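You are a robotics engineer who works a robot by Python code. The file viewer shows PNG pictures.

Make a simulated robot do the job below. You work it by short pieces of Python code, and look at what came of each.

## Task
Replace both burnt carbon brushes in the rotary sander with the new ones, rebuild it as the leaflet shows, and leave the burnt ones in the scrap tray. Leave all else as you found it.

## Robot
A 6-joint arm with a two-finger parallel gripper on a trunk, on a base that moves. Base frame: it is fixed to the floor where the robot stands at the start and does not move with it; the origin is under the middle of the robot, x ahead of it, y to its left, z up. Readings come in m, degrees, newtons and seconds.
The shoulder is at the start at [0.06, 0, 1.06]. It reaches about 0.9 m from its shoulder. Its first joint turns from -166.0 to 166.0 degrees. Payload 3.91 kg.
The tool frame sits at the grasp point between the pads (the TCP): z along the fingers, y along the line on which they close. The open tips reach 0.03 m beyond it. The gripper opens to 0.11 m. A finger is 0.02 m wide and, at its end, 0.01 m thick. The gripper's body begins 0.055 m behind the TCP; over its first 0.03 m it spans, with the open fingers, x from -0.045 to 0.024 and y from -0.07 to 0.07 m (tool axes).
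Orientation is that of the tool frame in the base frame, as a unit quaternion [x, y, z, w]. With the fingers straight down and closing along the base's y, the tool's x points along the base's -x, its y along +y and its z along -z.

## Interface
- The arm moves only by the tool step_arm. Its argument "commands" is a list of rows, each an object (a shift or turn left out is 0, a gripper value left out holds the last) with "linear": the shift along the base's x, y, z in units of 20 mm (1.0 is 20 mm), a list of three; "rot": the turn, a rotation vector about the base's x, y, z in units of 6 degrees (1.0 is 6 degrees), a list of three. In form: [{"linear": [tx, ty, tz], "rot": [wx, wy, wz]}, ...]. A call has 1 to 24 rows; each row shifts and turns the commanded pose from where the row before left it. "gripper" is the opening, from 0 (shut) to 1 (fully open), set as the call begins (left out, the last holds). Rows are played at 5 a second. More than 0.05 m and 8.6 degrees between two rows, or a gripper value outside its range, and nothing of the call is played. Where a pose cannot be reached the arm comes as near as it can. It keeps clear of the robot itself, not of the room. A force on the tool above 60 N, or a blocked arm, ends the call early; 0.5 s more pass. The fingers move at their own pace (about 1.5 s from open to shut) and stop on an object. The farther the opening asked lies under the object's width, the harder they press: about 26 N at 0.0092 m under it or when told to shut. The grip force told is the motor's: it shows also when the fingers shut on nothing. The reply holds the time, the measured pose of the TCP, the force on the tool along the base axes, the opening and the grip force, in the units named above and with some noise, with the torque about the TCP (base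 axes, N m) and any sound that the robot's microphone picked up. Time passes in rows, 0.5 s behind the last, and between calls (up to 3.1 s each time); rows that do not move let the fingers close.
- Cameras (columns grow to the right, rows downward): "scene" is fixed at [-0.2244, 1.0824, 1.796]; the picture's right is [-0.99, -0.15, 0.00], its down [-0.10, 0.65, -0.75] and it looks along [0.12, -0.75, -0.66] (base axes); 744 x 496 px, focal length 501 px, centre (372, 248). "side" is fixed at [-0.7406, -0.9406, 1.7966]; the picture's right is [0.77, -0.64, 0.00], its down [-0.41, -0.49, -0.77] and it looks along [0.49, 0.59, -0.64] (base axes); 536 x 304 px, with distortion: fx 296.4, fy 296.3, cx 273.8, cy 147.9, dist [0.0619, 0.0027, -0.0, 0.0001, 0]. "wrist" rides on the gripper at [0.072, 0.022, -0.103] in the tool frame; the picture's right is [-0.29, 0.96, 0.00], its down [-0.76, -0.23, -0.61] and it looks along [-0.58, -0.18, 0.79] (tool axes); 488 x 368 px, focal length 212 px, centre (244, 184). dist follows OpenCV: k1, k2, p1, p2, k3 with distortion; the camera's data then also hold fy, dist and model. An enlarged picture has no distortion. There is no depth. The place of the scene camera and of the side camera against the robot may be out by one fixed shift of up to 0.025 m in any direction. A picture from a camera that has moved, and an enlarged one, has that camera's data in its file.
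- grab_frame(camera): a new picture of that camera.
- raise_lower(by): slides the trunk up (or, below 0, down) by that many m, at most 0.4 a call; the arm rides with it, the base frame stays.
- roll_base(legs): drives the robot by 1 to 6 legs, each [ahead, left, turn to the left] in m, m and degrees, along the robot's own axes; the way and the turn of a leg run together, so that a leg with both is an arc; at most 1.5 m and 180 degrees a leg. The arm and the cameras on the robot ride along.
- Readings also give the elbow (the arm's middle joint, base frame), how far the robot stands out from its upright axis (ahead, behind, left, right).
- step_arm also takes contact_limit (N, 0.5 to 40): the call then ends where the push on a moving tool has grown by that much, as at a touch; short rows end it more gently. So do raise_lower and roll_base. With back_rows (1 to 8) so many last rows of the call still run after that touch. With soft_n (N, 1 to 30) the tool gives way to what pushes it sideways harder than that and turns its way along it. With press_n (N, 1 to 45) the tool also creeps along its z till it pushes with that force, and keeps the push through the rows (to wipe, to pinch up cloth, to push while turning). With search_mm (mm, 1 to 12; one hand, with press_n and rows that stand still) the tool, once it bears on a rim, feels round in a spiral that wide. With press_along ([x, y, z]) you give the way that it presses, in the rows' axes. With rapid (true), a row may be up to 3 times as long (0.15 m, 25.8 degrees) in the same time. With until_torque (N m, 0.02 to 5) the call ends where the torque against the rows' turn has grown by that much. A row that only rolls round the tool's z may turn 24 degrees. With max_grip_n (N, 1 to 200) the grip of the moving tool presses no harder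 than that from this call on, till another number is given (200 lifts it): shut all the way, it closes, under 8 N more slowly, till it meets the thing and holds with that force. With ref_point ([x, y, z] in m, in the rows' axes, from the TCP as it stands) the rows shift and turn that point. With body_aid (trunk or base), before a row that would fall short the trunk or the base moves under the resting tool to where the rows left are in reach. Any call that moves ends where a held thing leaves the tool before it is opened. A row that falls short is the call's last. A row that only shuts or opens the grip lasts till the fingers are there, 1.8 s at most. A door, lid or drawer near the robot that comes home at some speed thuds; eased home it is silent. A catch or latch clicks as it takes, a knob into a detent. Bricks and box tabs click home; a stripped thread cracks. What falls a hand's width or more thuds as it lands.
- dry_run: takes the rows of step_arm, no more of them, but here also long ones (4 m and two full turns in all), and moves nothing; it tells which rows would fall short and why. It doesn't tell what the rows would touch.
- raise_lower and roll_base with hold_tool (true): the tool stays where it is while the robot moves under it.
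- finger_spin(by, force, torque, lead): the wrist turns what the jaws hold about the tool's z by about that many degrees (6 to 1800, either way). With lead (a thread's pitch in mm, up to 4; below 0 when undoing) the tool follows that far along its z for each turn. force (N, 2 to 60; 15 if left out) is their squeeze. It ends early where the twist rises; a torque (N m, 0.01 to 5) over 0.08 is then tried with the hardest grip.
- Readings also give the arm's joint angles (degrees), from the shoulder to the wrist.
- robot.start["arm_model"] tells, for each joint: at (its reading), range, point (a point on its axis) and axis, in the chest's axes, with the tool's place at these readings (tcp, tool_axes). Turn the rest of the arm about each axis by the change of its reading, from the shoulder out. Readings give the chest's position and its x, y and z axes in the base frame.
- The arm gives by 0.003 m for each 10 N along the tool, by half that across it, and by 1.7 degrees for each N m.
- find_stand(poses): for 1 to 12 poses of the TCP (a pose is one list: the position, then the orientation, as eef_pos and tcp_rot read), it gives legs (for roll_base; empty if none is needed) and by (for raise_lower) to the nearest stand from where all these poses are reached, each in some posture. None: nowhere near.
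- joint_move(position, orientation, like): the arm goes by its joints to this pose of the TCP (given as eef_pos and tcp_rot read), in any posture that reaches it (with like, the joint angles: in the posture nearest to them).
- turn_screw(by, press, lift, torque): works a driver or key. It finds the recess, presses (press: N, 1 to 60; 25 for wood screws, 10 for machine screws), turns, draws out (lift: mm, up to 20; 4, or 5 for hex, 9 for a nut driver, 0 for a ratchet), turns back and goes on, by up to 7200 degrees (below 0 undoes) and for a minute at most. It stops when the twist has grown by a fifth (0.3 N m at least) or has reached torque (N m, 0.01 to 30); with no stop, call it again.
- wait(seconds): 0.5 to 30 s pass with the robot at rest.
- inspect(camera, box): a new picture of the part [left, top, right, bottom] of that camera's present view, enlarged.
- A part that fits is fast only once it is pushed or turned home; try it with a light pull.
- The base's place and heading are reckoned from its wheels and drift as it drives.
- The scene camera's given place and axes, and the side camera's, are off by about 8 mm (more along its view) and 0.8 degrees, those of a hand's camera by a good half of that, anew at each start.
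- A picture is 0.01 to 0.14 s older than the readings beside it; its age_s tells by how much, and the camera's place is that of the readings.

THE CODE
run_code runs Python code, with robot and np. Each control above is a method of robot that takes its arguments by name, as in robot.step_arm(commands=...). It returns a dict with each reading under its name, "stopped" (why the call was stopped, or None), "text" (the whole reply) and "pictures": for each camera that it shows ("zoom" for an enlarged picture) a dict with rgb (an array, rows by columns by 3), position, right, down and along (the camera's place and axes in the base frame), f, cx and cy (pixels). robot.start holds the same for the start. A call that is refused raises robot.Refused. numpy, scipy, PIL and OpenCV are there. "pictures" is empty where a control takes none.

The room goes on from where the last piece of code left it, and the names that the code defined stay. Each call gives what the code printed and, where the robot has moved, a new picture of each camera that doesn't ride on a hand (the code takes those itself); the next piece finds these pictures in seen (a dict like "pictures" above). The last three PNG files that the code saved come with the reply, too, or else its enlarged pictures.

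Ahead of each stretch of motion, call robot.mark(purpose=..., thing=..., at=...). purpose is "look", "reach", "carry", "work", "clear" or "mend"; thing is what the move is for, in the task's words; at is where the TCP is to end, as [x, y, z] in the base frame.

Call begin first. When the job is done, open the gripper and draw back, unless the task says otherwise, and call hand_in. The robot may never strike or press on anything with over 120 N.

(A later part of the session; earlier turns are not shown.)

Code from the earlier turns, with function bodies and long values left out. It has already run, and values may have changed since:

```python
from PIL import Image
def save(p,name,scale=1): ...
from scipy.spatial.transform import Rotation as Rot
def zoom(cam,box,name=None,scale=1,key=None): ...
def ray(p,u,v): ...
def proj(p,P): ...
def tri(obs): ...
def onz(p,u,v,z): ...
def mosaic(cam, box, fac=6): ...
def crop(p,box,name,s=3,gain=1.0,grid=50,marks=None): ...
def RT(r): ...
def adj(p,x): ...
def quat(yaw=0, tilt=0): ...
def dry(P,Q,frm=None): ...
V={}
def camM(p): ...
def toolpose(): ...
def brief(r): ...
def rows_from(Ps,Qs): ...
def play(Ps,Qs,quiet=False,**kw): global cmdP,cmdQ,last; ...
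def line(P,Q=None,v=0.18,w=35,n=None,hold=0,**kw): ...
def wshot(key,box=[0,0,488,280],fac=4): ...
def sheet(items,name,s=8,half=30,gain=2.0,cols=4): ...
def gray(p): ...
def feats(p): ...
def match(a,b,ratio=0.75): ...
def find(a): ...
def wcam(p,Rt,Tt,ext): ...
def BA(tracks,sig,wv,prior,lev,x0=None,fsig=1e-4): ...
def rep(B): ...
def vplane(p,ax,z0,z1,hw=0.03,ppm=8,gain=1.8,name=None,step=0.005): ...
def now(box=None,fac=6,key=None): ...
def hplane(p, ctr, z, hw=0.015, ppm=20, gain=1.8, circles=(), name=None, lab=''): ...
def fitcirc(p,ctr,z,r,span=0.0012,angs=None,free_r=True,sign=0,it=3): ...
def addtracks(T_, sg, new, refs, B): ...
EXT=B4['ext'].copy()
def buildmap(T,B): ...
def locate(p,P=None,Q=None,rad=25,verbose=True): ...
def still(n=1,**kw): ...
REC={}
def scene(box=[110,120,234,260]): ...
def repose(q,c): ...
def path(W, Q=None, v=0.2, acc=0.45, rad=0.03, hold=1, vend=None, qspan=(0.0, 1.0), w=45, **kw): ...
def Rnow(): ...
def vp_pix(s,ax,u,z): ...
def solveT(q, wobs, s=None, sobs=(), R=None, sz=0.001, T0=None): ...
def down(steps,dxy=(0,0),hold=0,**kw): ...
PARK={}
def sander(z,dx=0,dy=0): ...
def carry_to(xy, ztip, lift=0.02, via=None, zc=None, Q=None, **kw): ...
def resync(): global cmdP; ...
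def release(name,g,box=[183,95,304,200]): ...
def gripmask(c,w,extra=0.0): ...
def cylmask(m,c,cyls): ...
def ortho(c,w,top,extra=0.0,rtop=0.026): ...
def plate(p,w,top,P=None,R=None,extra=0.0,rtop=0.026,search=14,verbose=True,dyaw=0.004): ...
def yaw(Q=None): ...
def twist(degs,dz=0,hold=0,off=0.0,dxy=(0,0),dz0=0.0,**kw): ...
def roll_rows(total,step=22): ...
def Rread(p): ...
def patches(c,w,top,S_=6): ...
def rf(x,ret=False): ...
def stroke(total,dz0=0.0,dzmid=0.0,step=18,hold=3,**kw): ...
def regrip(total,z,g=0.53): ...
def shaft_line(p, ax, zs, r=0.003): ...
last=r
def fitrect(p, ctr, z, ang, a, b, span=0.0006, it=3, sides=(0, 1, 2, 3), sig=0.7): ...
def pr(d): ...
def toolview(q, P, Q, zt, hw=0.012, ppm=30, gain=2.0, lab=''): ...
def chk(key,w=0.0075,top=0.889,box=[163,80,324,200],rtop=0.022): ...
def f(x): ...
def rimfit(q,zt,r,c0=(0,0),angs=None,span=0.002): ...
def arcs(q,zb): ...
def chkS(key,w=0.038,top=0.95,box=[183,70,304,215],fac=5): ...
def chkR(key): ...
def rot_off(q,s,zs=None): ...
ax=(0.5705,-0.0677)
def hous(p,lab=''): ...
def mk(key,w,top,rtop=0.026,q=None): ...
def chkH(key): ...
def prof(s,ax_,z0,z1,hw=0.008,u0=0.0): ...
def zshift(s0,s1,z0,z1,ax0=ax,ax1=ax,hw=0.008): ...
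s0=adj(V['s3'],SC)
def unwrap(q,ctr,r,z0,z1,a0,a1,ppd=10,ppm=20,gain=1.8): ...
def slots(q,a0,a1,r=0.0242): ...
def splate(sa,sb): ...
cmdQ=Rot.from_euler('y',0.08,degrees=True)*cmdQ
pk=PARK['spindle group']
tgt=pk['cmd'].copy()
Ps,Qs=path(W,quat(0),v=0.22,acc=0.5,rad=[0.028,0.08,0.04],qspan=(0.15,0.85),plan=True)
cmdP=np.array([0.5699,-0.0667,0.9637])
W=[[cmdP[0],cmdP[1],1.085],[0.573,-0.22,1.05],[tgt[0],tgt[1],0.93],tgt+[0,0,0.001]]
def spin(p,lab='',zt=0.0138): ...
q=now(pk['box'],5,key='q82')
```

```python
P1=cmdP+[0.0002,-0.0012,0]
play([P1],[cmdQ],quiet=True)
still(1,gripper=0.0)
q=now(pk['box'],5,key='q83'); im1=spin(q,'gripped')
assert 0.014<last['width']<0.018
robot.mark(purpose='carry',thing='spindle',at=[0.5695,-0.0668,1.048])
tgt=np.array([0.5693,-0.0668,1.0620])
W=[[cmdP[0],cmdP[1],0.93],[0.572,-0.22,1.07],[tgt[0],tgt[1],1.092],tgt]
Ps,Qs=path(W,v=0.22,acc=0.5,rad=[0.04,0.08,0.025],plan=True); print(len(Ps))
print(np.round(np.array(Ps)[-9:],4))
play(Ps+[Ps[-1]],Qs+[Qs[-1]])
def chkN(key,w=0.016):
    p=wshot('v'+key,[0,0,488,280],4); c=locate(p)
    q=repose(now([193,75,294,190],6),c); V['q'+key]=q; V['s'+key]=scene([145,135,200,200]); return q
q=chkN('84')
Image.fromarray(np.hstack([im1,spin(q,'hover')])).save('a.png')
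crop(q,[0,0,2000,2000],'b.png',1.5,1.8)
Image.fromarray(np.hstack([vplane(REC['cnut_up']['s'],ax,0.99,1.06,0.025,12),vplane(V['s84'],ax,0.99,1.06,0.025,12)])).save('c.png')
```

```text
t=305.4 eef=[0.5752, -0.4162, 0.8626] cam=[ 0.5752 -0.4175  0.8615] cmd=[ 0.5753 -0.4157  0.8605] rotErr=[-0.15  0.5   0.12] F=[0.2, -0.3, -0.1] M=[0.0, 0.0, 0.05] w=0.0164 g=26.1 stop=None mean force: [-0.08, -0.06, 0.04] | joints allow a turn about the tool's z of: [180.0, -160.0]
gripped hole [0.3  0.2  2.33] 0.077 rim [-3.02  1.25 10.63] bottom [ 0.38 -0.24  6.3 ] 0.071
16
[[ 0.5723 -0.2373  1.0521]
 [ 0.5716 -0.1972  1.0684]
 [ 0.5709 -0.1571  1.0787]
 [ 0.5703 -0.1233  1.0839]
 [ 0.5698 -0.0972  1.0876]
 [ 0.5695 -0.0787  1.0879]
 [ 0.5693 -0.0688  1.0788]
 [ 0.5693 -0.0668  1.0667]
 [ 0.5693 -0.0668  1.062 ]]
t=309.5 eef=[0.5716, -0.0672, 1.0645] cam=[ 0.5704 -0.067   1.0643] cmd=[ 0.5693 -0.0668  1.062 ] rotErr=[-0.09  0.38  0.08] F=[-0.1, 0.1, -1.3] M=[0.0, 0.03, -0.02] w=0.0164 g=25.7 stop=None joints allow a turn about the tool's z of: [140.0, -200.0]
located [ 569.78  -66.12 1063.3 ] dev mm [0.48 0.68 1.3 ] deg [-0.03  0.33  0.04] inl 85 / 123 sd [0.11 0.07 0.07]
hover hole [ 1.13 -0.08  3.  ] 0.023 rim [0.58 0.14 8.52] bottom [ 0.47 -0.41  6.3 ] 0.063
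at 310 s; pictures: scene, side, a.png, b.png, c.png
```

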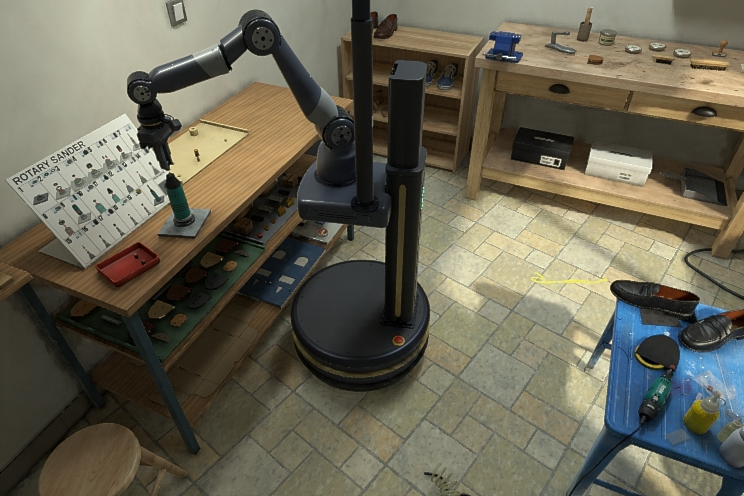

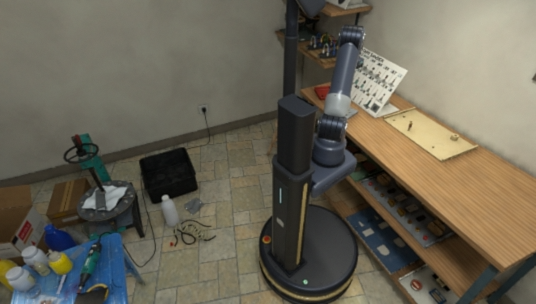

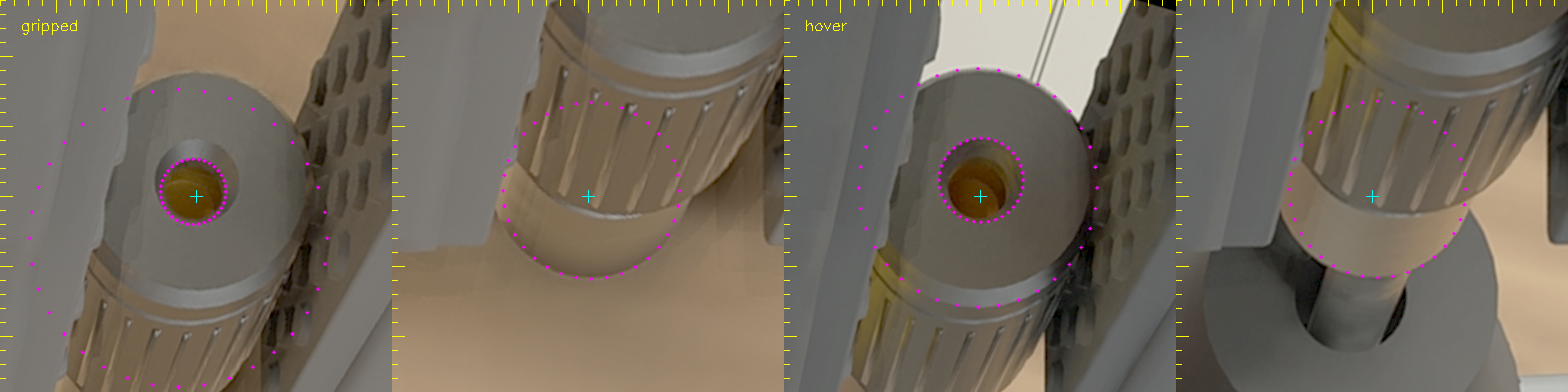

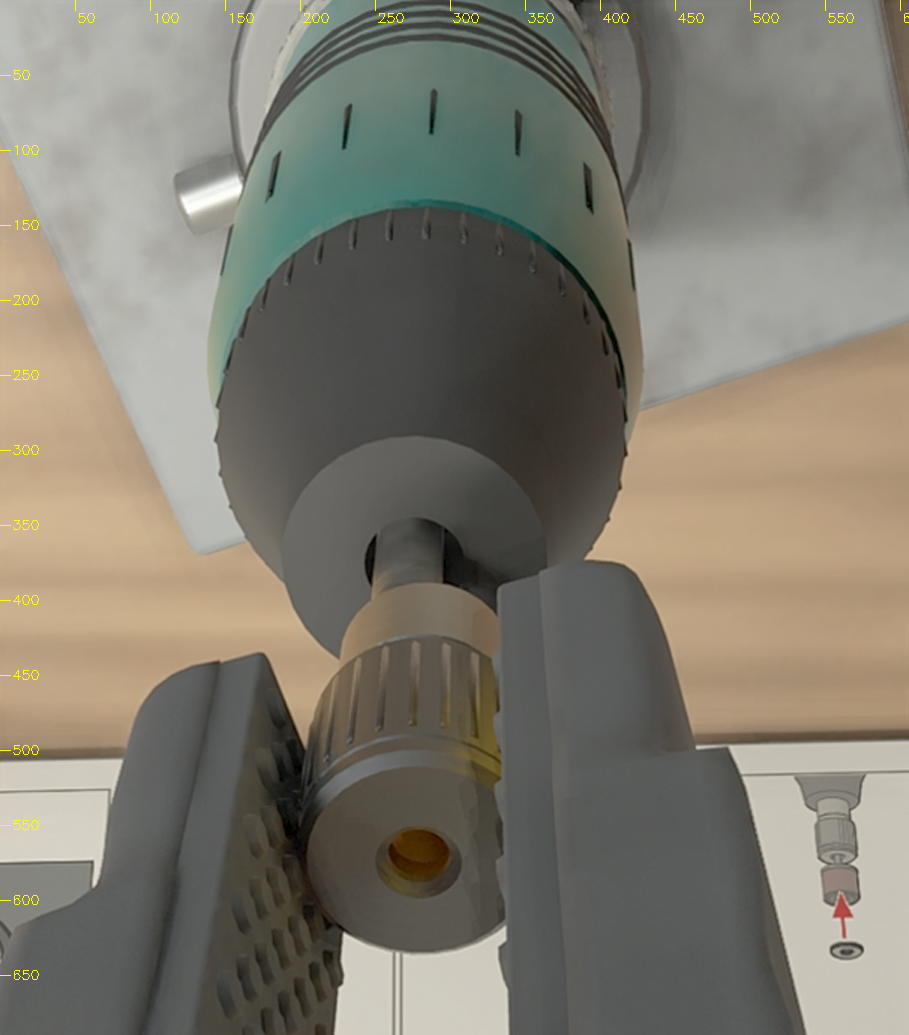

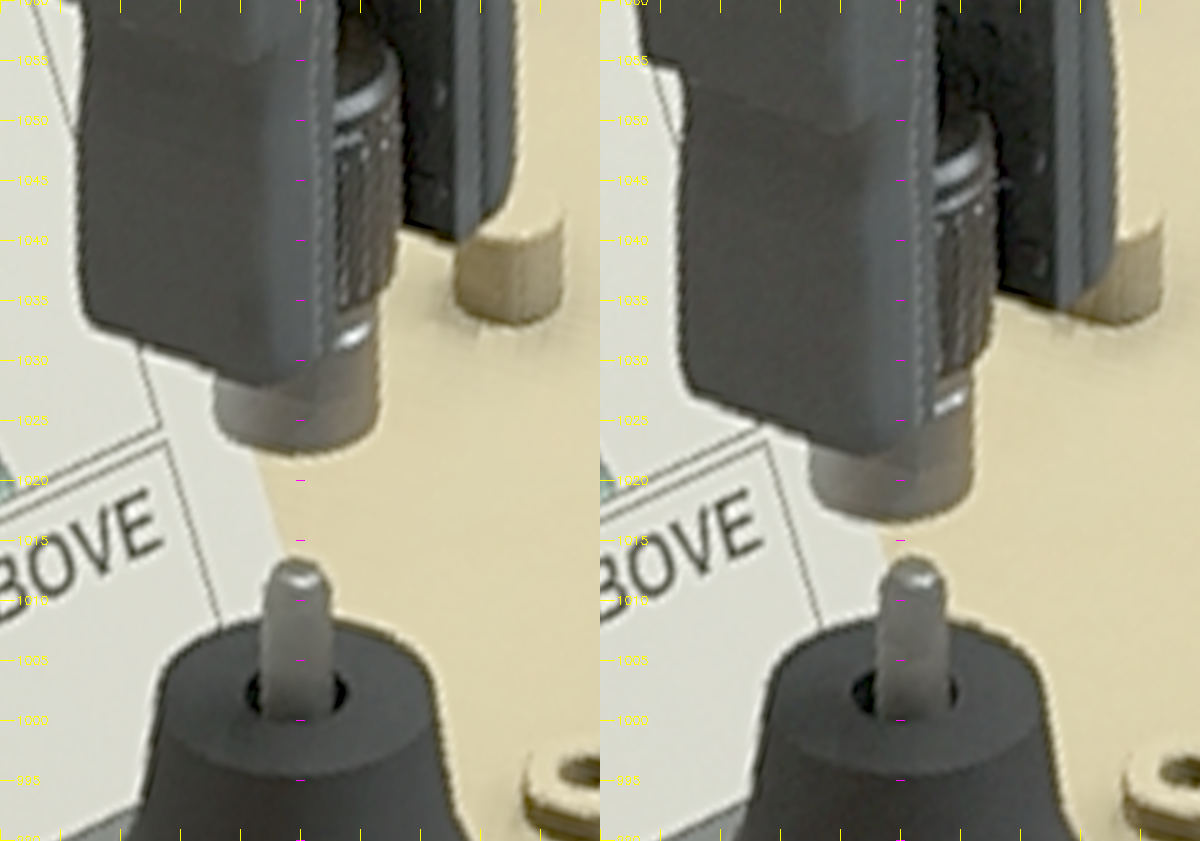

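```python
def spin_off(q,s,zs_w=(1.005,1.0065),zs_s=(1.005,1.008)):
    zb=q['Tt'][2]-0.0435
    az=np.degrees(np.arctan2(q['position'][1]+0.0673,q['position'][0]-0.57))
    n,rn=fitcirc(q,(0.5696,-0.0673),1.0033,0.0116,span=0.0012,angs=np.arange(az-85,az+110,3))
    b,rb=fitcirc(q,q['Tt'][:2]+[0.0006,-0.0002],zb,0.0068,span=0.0009,angs=np.arange(az-45,az+75,3),free_r=False)
    t,rt=fitcirc(q,q['Tt'][:2]+[0.001,-0.0001],q['Tt'][2]-0.0138,0.003,span=0.0004)
    print('nose',np.round(n*1000,2),round(rn,3),'spindle bottom',np.round(b*1000,2),round(rb,3),'z',round(zb*1000,1),'top',np.round(t*1000,2))
    ow,ew=shaft_line(q,n[:2],zs_w); os_,es=shaft_line(s,ax,zs_s); on,_=shaft_line(s,ax,[1.0015,1.002],r=0.0117); ob,_=shaft_line(s,ax,[zb+0.001,zb+0.002],r=0.0068)
    print('shaft rel nose, wrist',ow.T.round(2).tolist(),ew.round(2),'scene: shaft',os_.T.round(2).tolist(),'nose',on.T.round(2).tolist(),'spindle',ob.T.round(2).tolist())
    return n,b,np.hstack([hplane(q,n[:2],1.0033,0.014,22,2.2,circles=[n]),hplane(q,n[:2],zb,0.014,22,2.2,circles=[b])])
n,b,im=spin_off(V['q84'],V['s84']); Image.fromarray(im).save('a.png')
```

```text
nose [569.57 -67.39  11.78] 0.021 spindle bottom [570.5  -66.25   6.8 ] 0.045 z 1019.8 top [570.82 -66.21   3.  ]
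shaft rel nose, wrist [[0.53, 0.53], [6.05, 6.05]] [-0.35 -0.94  0.  ] scene: shaft [[1.05, 0.85], [5.9, 5.5]] nose [[0.43, 0.43], [23.64, 23.64]] spindle [[-0.74, -0.74], [13.88, 13.88]]
at 310 s; pictures: a.png
```

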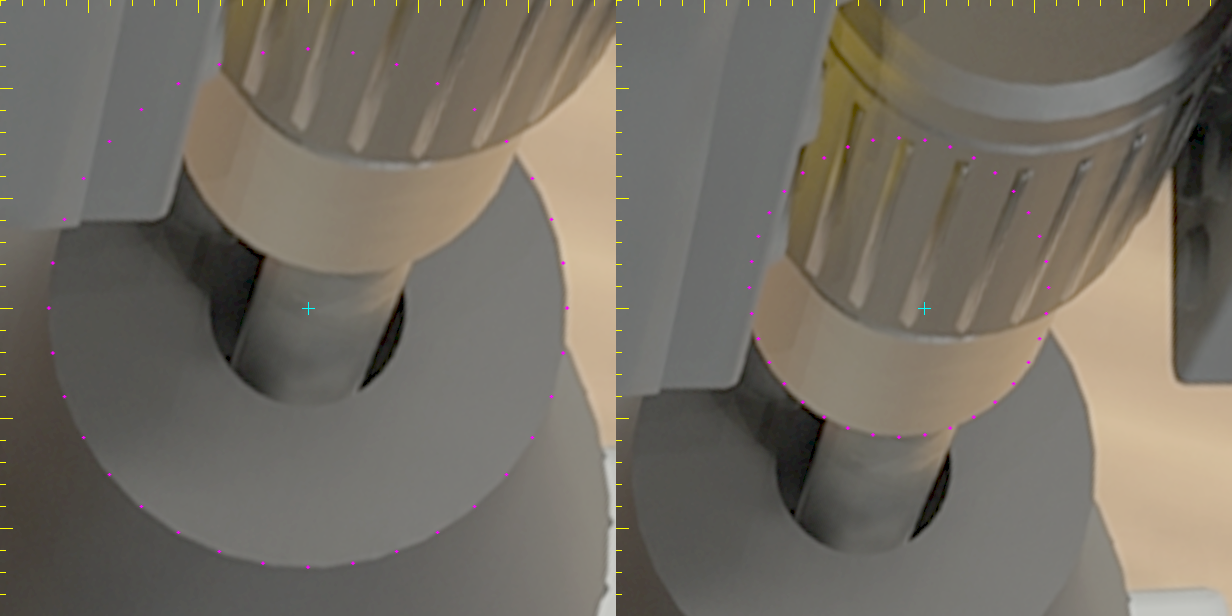

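```python
line(cmdP+[-0.0010,-0.0012,-0.0048],n=2,hold=1)
q=chkN('85')
n,b,im=spin_off(q,V['s85'],zs_w=(1.003,1.004)); Image.fromarray(im).save('a.png')
vplane(V['s85'],ax,0.995,1.04,0.02,18,name='c.png')
```

```text
t=310.3 eef=[0.5696, -0.0676, 1.0581] cam=[ 0.5695 -0.0686  1.0589] cmd=[ 0.5683 -0.068   1.0572] rotErr=[-0.01  0.25  0.15] F=[-0.1, -0.2, -0.5] M=[0.0, -0.01, -0.04] w=0.0164 g=26.0 stop=None joints allow a turn about the tool's z of: [140.0, -200.0]
located [ 568.74  -67.74 1057.65] dev mm [0.44 0.26 0.45] deg [-0.01  0.28  0.03] inl 87 / 117 sd [0.16 0.08 0.1 ]
nose [569.47 -67.38  11.77] 0.017 spindle bottom [569.5  -67.85   6.8 ] 0.037 z 1014.2 top [569.91 -67.86   2.92]
shaft rel nose, wrist [[-2.2, -2.2], [6.5, 6.5]] [-0.33 -0.94  0.  ] scene: shaft [[1.05, 0.85], [5.9, 5.5]] nose [[0.43, 0.43], [23.64, 23.64]] spindle [[0.9, 0.9], [13.72, 13.88]]
at 310 s; pictures: scene, side, a.png, c.png
```

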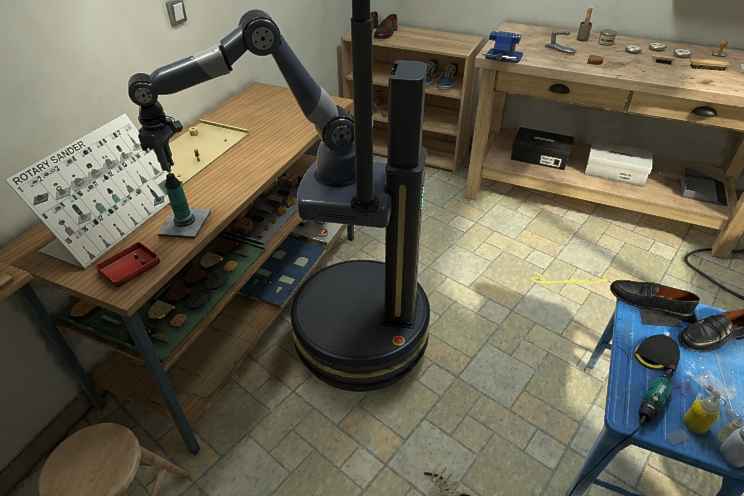

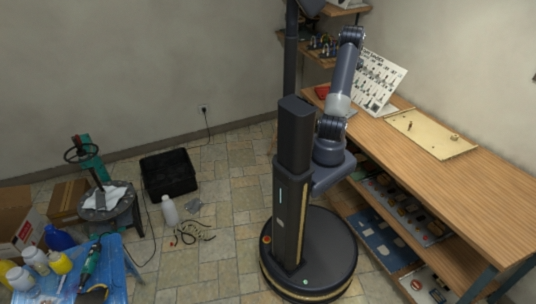

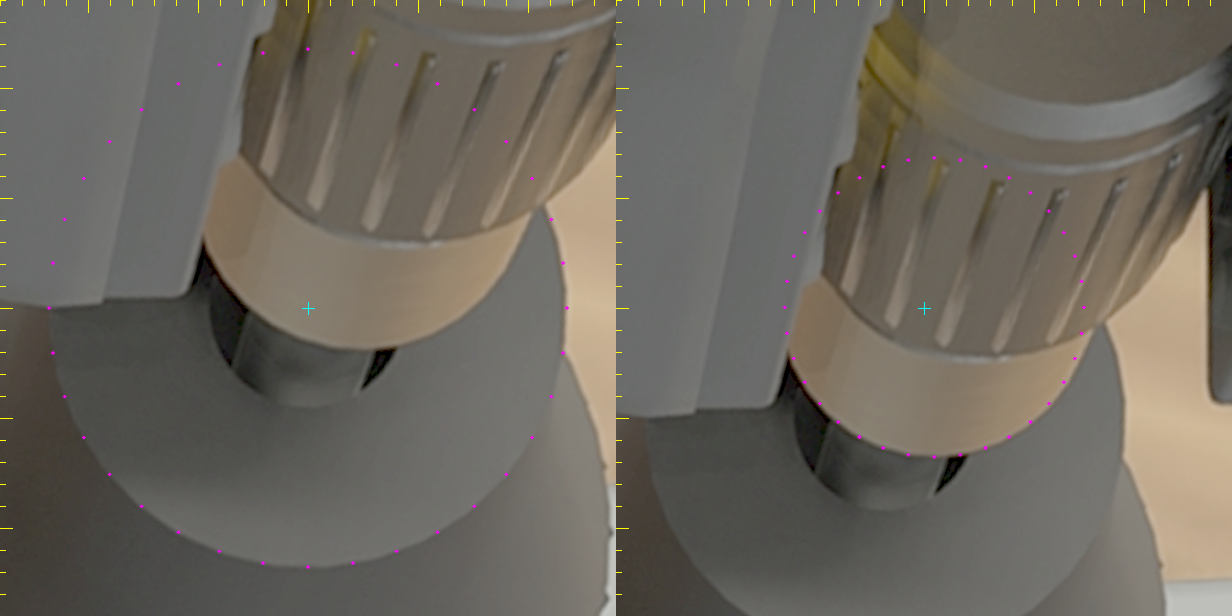

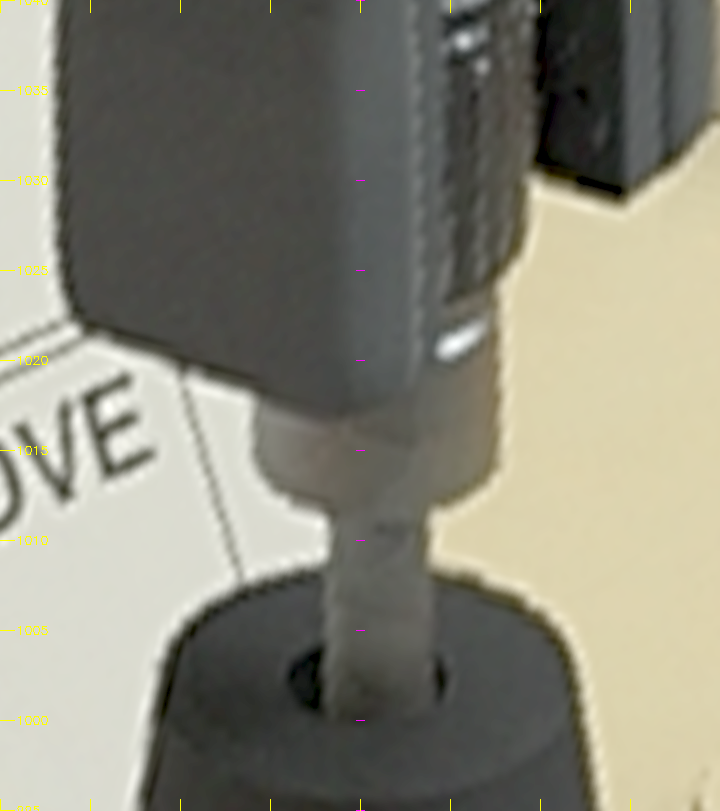

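```python
robot.mark(purpose='work',thing='spindle',at=[0.5681,-0.068,1.047])
r=down([1,1.5,1.5,1.5,1.5,1.2,1.0,1.0,0.8,0.8,0.8,0.8,0.8,0.8,0.8],dxy=(-0.0002,0.0001),contact_limit=15)
print(r['text'])
if r['stopped']: resync()
q=chkN('86'); spin(q,'pressed')
Image.fromarray(np.hstack([vplane(s0,ax,0.99,1.05,0.02,14),vplane(V['s86'],ax,0.99,1.05,0.02,14)])).save('c.png')
Image.fromarray(np.hstack([toolview(REC['cnut']['img'],0,0,0.0435,hw=0.016,ppm=20)[0],toolview(q,0,0,0.0435,hw=0.016,ppm=20)[0]])).save('a.png')
```

```text
t=313.5 eef=[0.5678, -0.0681, 1.0475] cam=[ 0.568  -0.0687  1.0471] cmd=[ 0.5681 -0.0679  1.0414] rotErr=[-0.    0.18  0.04] F=[0.3, -0.6, 9.0] M=[0.0, -0.01, 0.02] w=0.0164 g=25.8 stop=None joints allow a turn about the tool's z of: [140.0, -200.0]
time: 313.5
eef_pos: [0.5678, -0.0681, 1.0475]
tcp_rot: [0.0, 1.0, 0.001, -0.001]
ft_force: [0.3, -0.6, 9.0]
ft_torque: [0.0, -0.01, 0.02]
width: 0.0164
grasp_force: 25.8
joint angles: [-30.9, 37.1, 0.0, 67.9, 0.3, 75.1, 29.8]
elbow: [0.293, -0.225, 1.3717]
joints allow a turn about the tool's z of: [140.0, -200.0]
trunk travel left (down, up): [-0.5, 0.09]
robot x, y, heading: [0.0632, -0.3259, -1.0]
stands out: [0.553, 0.296, 0.321, 0.296]
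chest position: [0.0648, -0.3232, 1.0595]
chest axes: [[0.9999, -0.017, -0.0004], [0.017, 0.9999, -0.0008], [0.0004, 0.0008, 1.0]]
located [ 567.36  -68.18 1045.85] dev mm [-0.74 -0.28  4.45] deg [0.09 0.07 0.06] inl 63 / 93 sd [0.27 0.09 0.17]
pressed hole [ 1.13 -0.09  3.01] 0.023 rim [0.64 0.11 8.46] bottom [ 0.49 -0.32  6.3 ] 0.05
at 314 s; pictures: scene, side, c.png, a.png
```

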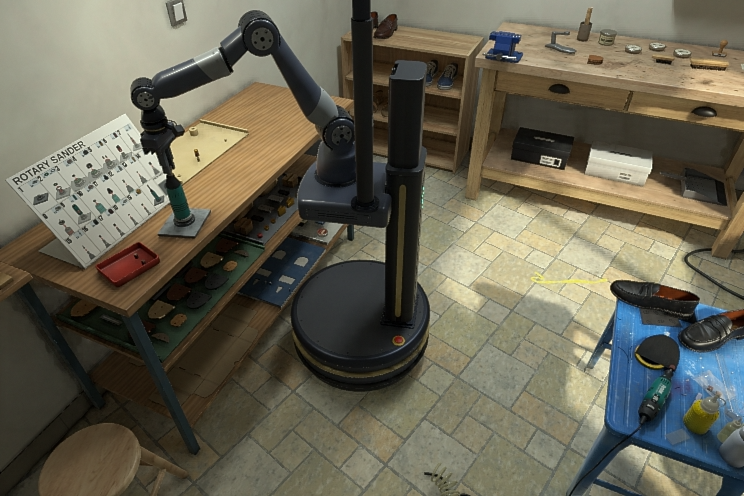

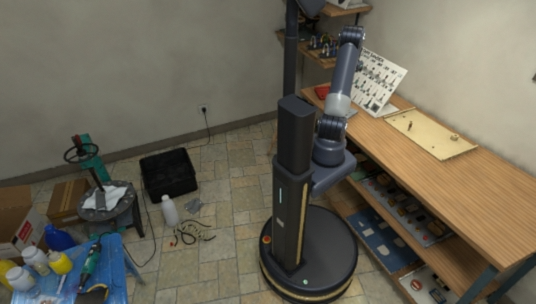

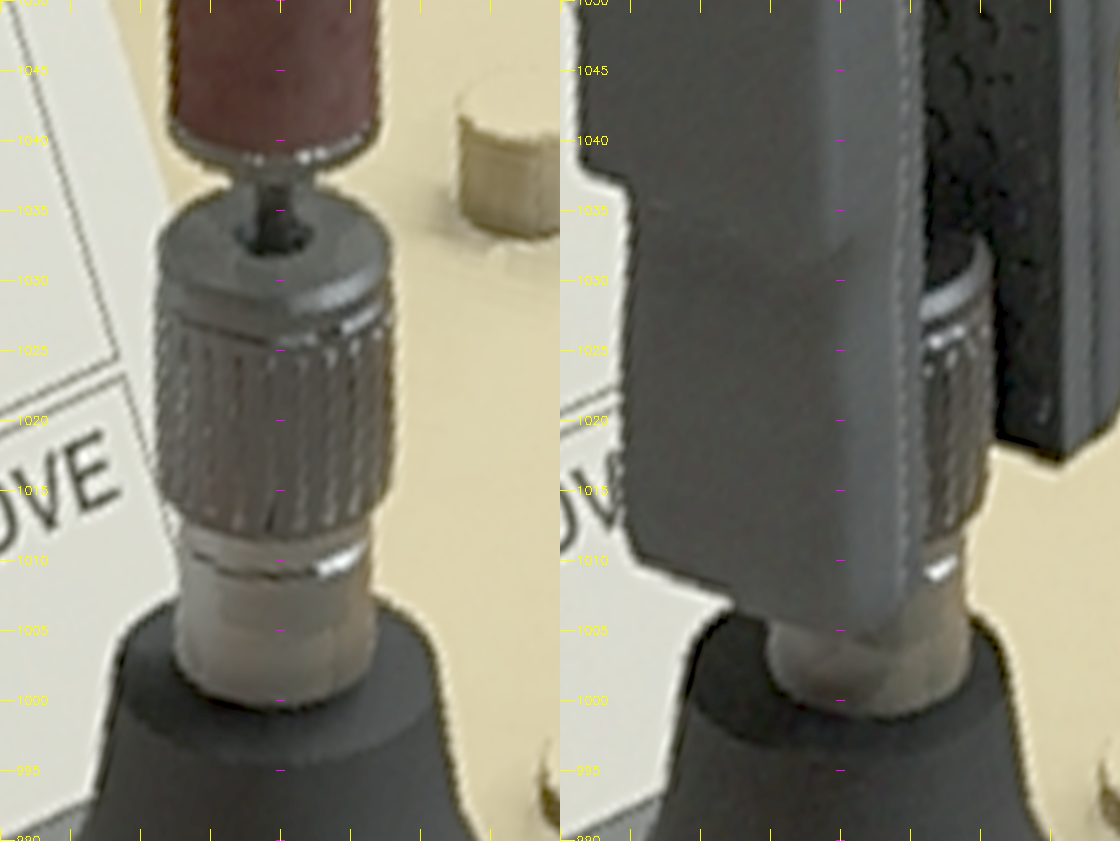

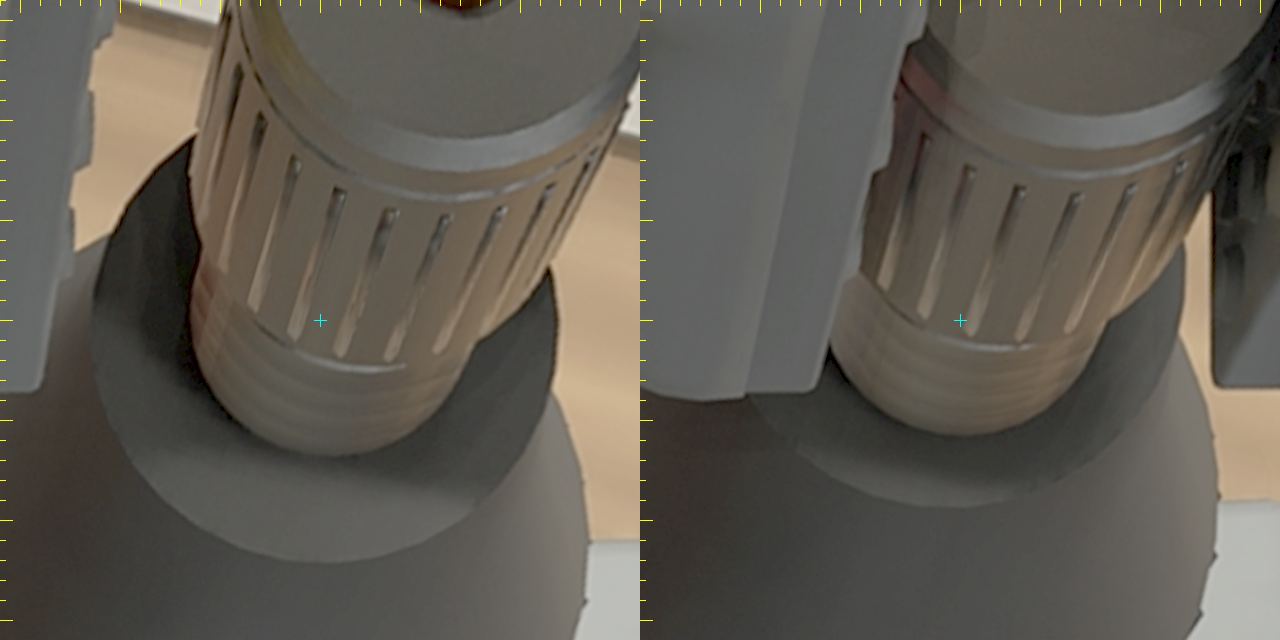

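```python
r=down([-2.5,-2.5,-2,-1.5,-0.8],dxy=(0.0005,0.0002),hold=5)
print(r['text'])
q=chkN('87'); spin(q,'pulled')
Image.fromarray(np.hstack([vplane(V['s86'],ax,0.99,1.05,0.02,14),vplane(V['s87'],ax,0.99,1.05,0.02,14)])).save('c.png')
```

```text
t=315.6 eef=[0.5686, -0.0682, 1.0528] cam=[ 0.5683 -0.0686  1.0535] cmd=[ 0.5686 -0.0677  1.0507] rotErr=[-0.09  0.31  0.13] F=[0.2, 0.2, -0.3] M=[-0.02, 0.03, 0.0] w=0.0164 g=25.9 stop=None mean force: [-0.16, 0.28, -0.26] | joints allow a turn about the tool's z of: [140.0, -200.0]
time: 315.6
eef_pos: [0.5686, -0.0682, 1.0528]
tcp_rot: [-0.001, 1.0, 0.0, -0.004]
ft_force: [0.2, 0.2, -0.3]
mean force: [-0.16, 0.28, -0.26]
ft_torque: [-0.02, 0.03, 0.0]
width: 0.0164
grasp_force: 25.9
joint angles: [-30.9, 36.8, 0.0, 67.2, 0.3, 76.2, 29.8]
elbow: [0.2909, -0.2279, 1.3684]
joints allow a turn about the tool's z of: [140.0, -200.0]
trunk travel left (down, up): [-0.5, 0.09]
robot x, y, heading: [0.0632, -0.3259, -1.0]
stands out: [0.554, 0.296, 0.321, 0.296]
chest position: [0.0653, -0.323, 1.0594]
chest axes: [[0.9999, -0.017, -0.0008], [0.017, 0.9999, -0.0011], [0.0008, 0.001, 1.0]]
located [ 567.76  -68.29 1051.44] dev mm [-0.84 -0.59  0.74] deg [-0.02  0.28  0.04] inl 67 / 98 sd [0.23 0.09 0.12]
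pulled hole [ 1.27 -0.12  2.91] 0.055 rim [0.63 0.13 8.48] bottom [ 0.48 -0.36  6.3 ] 0.054
at 316 s; pictures: scene, side, c.png
```

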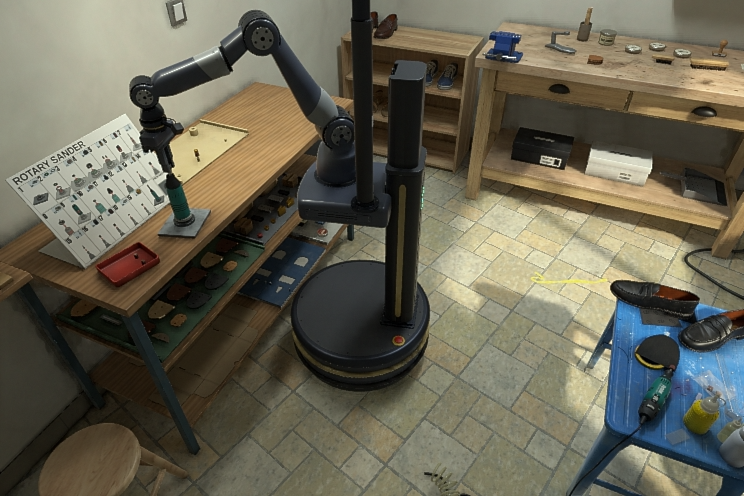

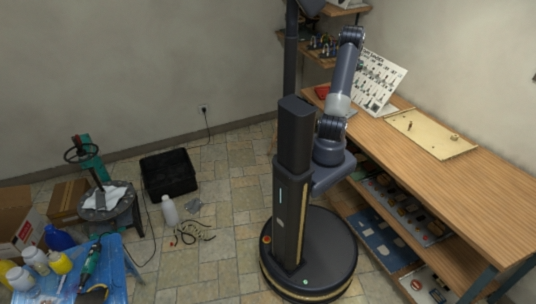

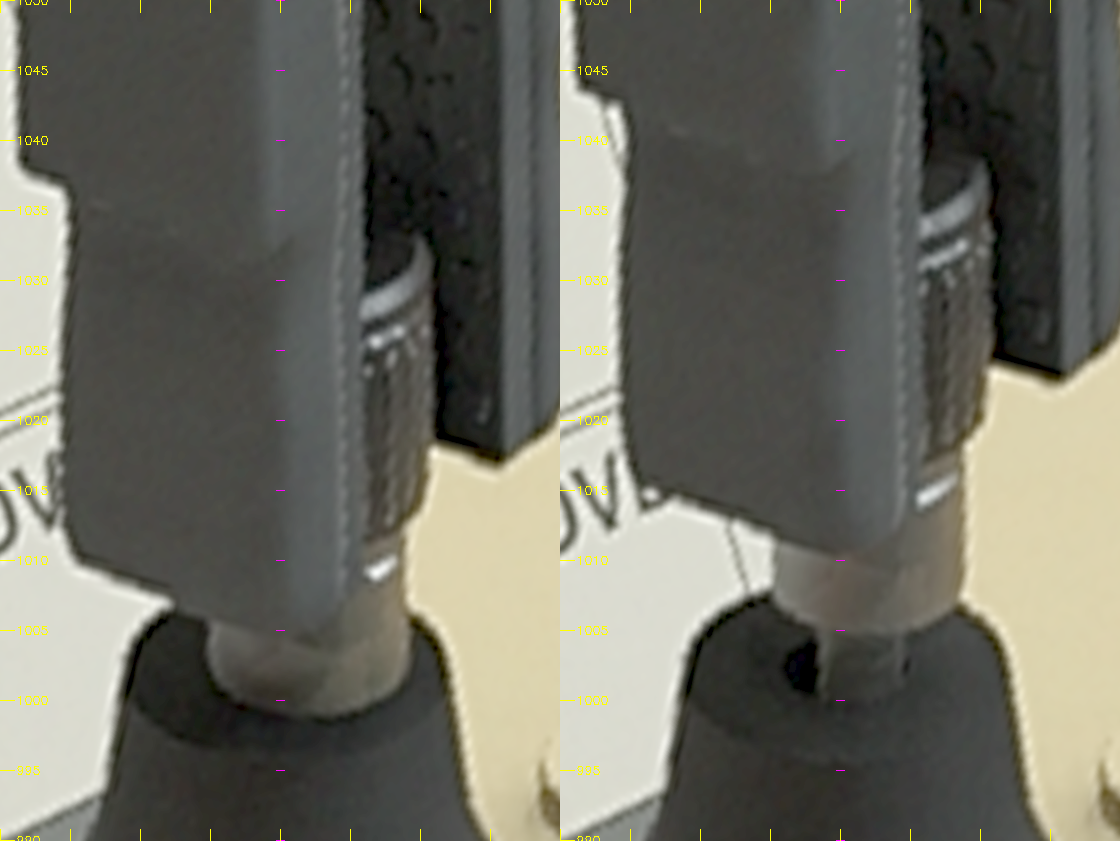

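```python
robot.mark(purpose='mend',thing='spindle',at=[0.5697,-0.0668,1.057])
P0=cmdP.copy()
play([P0+[0.0008,0.0006,0.0003],P0+[0.0013,0.0010,0.0015],P0+[0.0012,0.0009,0.0045],P0+[0.0011,0.0008,0.0065]],[cmdQ]*4)
q=chkN('88')
n,b,im=spin_off(q,V['s88'],zs_w=(1.0045,1.0055)); Image.fromarray(im).save('a.png')
vplane(V['s88'],ax,0.995,1.04,0.02,18,name='c.png')
```

```text
t=316.9 eef=[0.5695, -0.068, 1.0597] cam=[ 0.5687 -0.0691  1.0592] cmd=[ 0.5697 -0.0669  1.0572] rotErr=[-0.03  0.31  0.04] F=[-0.1, -0.3, 0.3] M=[0.01, -0.02, 0.02] w=0.0164 g=26.0 stop=None joints allow a turn about the tool's z of: [140.0, -200.0]
located [ 568.75  -67.51 1059.11] dev mm [-0.95 -0.61  1.91] deg [-0.01  0.35  0.04] inl 81 / 112 sd [0.15 0.07 0.09]
nose [569.66 -67.41  11.76] 0.019 spindle bottom [569.46 -67.61   6.8 ] 0.032 z 1015.6 top [569.82 -67.6    2.98]
shaft rel nose, wrist [[-2.5, -2.4], [6.3, 6.5]] [-0.33 -0.94  0.  ] scene: shaft [[0.43, 0.35], [5.75, 5.6]] nose [[0.43, 0.43], [23.64, 23.64]] spindle [[0.98, 0.98], [13.88, 13.88]]
at 317 s; pictures: scene, side, a.png, c.png
```

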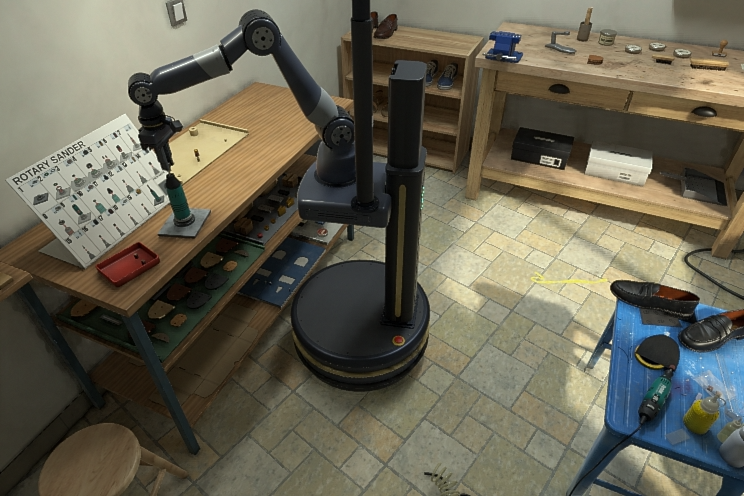

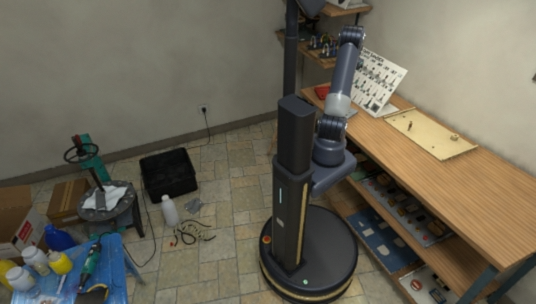

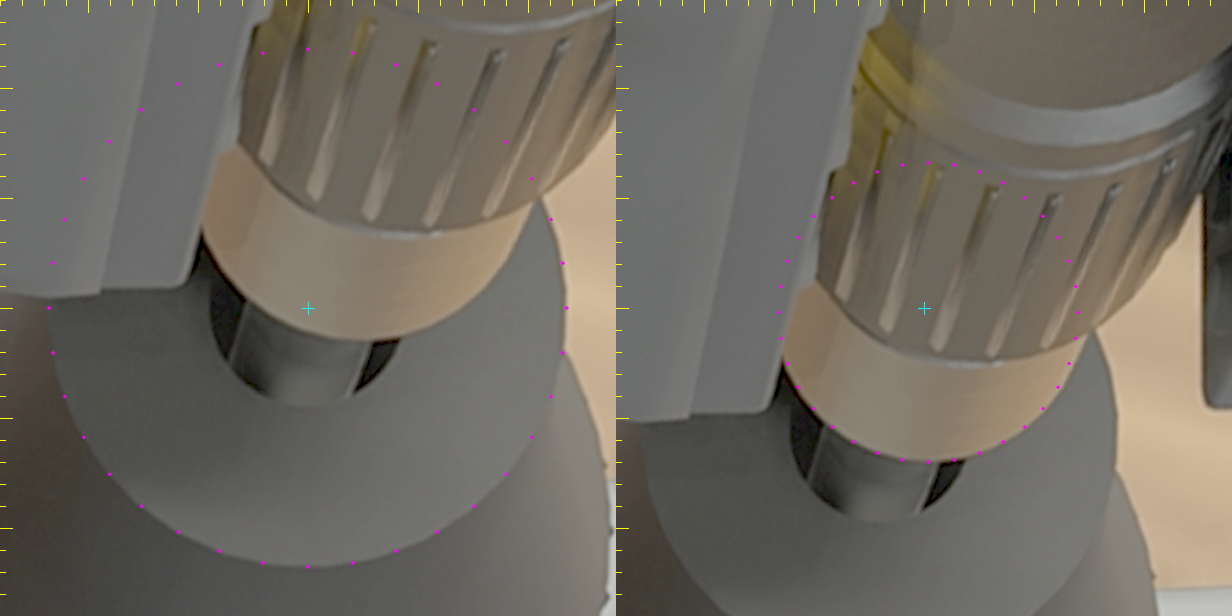

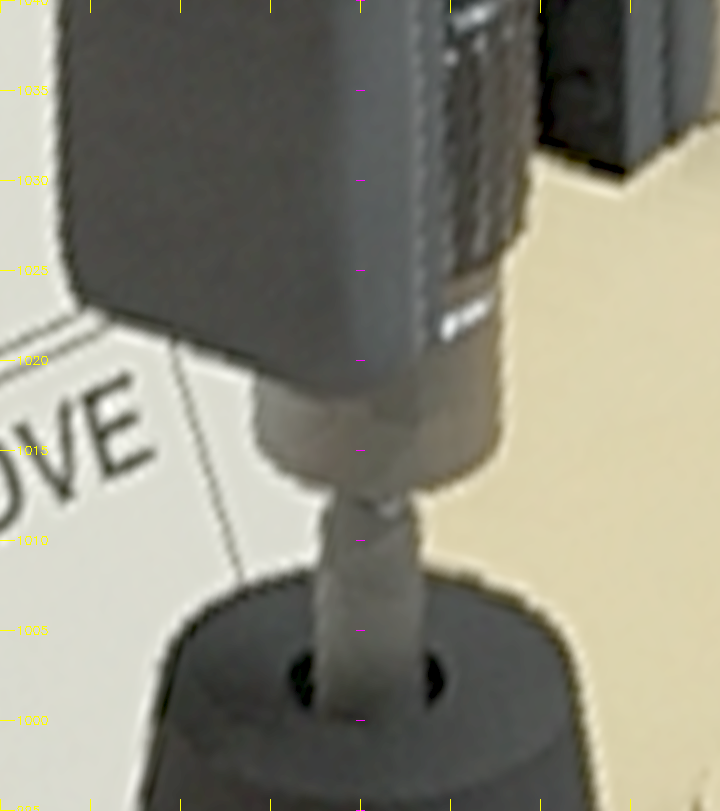

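```python
robot.mark(purpose='mend',thing='spindle',at=[0.5704,-0.0668,1.045])
r=down([1,2,2.5,2.2,1.6,1.0],dxy=(0.0007,0.0001),contact_limit=6)
if r['stopped']: resync()
q=chkN('89')
def spin2(q,s):
    zb=q['Tt'][2]-0.0426
    az=np.degrees(np.arctan2(q['position'][1]+0.0673,q['position'][0]-0.57))
    n,rn=fitcirc(q,(0.5696,-0.0673),1.0033,0.01177,span=0.001,angs=np.arange(az-20,az+110,3),free_r=False)
    b,rb=fitcirc(q,q['Tt'][:2]+[0.0002,-0.0001],zb,0.0068,span=0.0007,angs=np.arange(az-45,az+75,3),free_r=False)
    print('nose',np.round(n*1000,2),round(rn,3),'spindle bottom',np.round(b*1000,2),round(rb,3),'z',round(zb*1000,1))
    return np.hstack([hplane(q,n[:2],1.0033,0.014,22,2.2,circles=[n,b]),vplane(s,ax,0.992,1.02,0.014,22)])
Image.fromarray(spin2(q,V['s89'])).save('a.png')
```

```text
t=318.4 eef=[0.5707, -0.0684, 1.0487] cam=[ 0.5696 -0.0687  1.0494] cmd=[ 0.5704 -0.0668  1.0469] rotErr=[-0.06  0.34  0.06] F=[-0.3, 0.1, -0.1] M=[-0.03, 0.01, 0.03] w=0.0164 g=26.0 stop=None joints allow a turn about the tool's z of: [140.0, -200.0]
located [ 569.49  -68.04 1047.55] dev mm [-0.91 -1.24  0.65] deg [-0.02  0.25  0.04] inl 66 / 97 sd [0.29 0.1  0.19]
nose [569.26 -67.31  11.77] 0.017 spindle bottom [569.89 -68.01   6.8 ] 0.032 z 1004.9
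Traceback (most recent call last):
  File "code157", line 12, in <module>
    Image.fromarray(spin2(q,V['s89'])).save('a.png')
                    ~~~~~^^^^^^^^^^^^
  File "code157", line 11, in spin2
    return np.hstack([hplane(q,n[:2],1.0033,0.014,22,2.2,circles=[n,b]),vplane(s,ax,0.992,1.02,0.014,22)])
           ~~~~~~~~~^^^^^^^^^^^^^^^^^^^^^^^^^^^^^^^^^^^^^^^^^^^^^^^^^^^^^^^^^^^^^^^^^^^^^^^^^^^^^^^^^^^^^^
ValueError: all the input array dimensions except for the concatenation axis must match exactly, but along dimension 0, the array at index 0 has size 616 and the array at index 1 has size 617
at 318 s; pictures: scene, side, 2730_zoom.png, 2731_zoom.png, 2733_zoom.png
```

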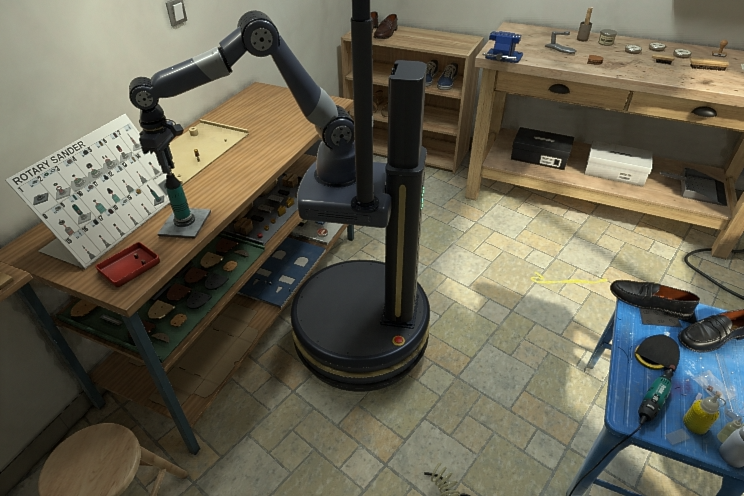

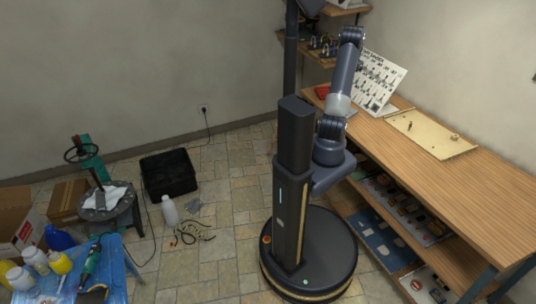

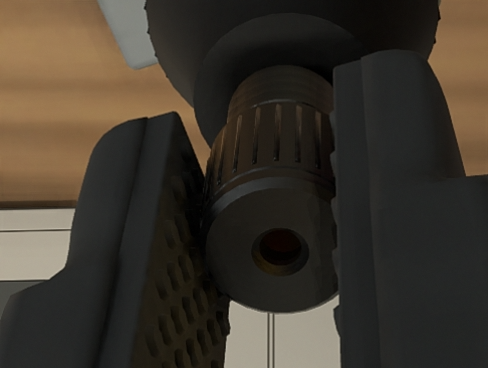

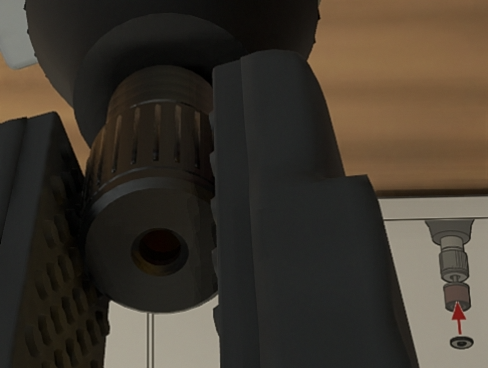

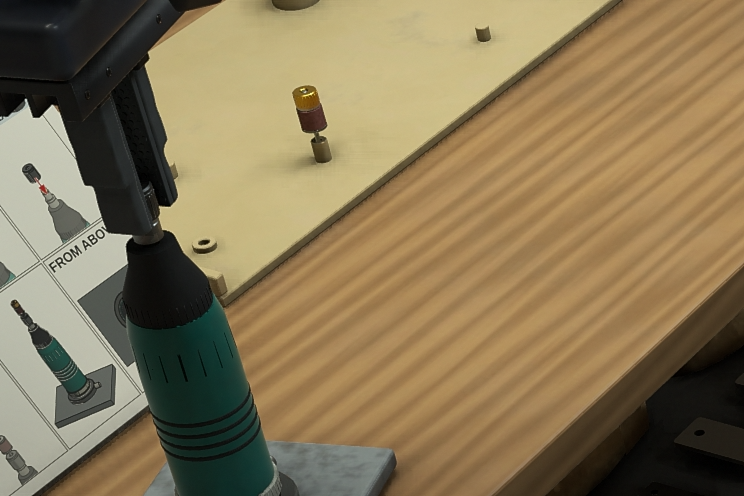

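```python
def spin2(q,s):
    zb=q['Tt'][2]-0.0426
    az=np.degrees(np.arctan2(q['position'][1]+0.0673,q['position'][0]-0.57))
    n,rn=fitcirc(q,(0.5696,-0.0673),1.0033,0.01177,span=0.001,angs=np.arange(az-20,az+110,3),free_r=False)
    b,rb=fitcirc(q,q['Tt'][:2]+[0.0002,-0.0001],zb,0.0068,span=0.0007,angs=np.arange(az-45,az+75,3),free_r=False)
    print('nose',np.round(n*1000,2),round(rn,3),'spindle bottom',np.round(b*1000,2),round(rb,3),'z',round(zb*1000,1))
    return np.hstack([hplane(q,n[:2],1.0033,0.014,22,2.2,circles=[n,b]),vplane(s,ax,0.992,1.02,0.014,22)[:616]])
robot.mark(purpose='work',thing='spindle',at=[0.5701,-0.0662,1.045])
r=down([0.2,1,1,1,1,1,1,1,0.8],dxy=(-0.0003,0.0006),hold=3,contact_limit=26)
print(r['text'])
if r['stopped']: resync()
q=chkN('90'); spin(q,'pressed')
Image.fromarray(spin2(q,V['s90'])).save('a.png')
```

```text
t=321.0 eef=[0.5696, -0.0665, 1.0472] cam=[ 0.5704 -0.0669  1.0458] cmd=[ 0.5701 -0.0662  1.0389] rotErr=[ 0.16 -0.16  0.06] F=[0.1, -0.3, 15.4] M=[0.01, 0.0, 0.01] w=0.0164 g=26.3 stop=None mean force: [-0.34, -0.91, 14.41] | joints allow a turn about the tool's z of: [140.0, -200.0]
time: 321.0
eef_pos: [0.5696, -0.0665, 1.0472]
tcp_rot: [-0.001, 1.0, 0.001, 0.0]
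ft_force: [0.1, -0.3, 15.4]
mean force: [-0.34, -0.91, 14.41]
ft_torque: [0.01, 0.0, 0.01]
width: 0.0164
grasp_force: 26.3
joint angles: [-31.0, 37.5, 0.0, 67.2, 0.2, 75.1, 29.9]
elbow: [0.2958, -0.2251, 1.3676]
joints allow a turn about the tool's z of: [140.0, -200.0]
trunk travel left (down, up): [-0.5, 0.09]
robot x, y, heading: [0.0632, -0.3259, -1.0]
stands out: [0.555, 0.296, 0.323, 0.296]
chest position: [0.0639, -0.3234, 1.0587]
chest axes: [[0.9999, -0.0169, 0.0], [0.0169, 0.9999, -0.0006], [0.0001, 0.0006, 1.0]]
located [ 570.07  -66.23 1045.86] dev mm [-0.03 -0.03  6.96] deg [ 0.14 -0.16  0.06] inl 54 / 86 sd [0.28 0.1  0.18]
pressed hole [ 1.1  -0.07  3.02] 0.01 rim [0.7  0.1  8.41] bottom [ 0.5  -0.35  6.3 ] 0.069
nose [569.48 -67.37  11.77] 0.031 spindle bottom [570.81 -66.1    6.8 ] 0.037 z 1003.3
at 321 s; pictures: scene, side, a.png
```

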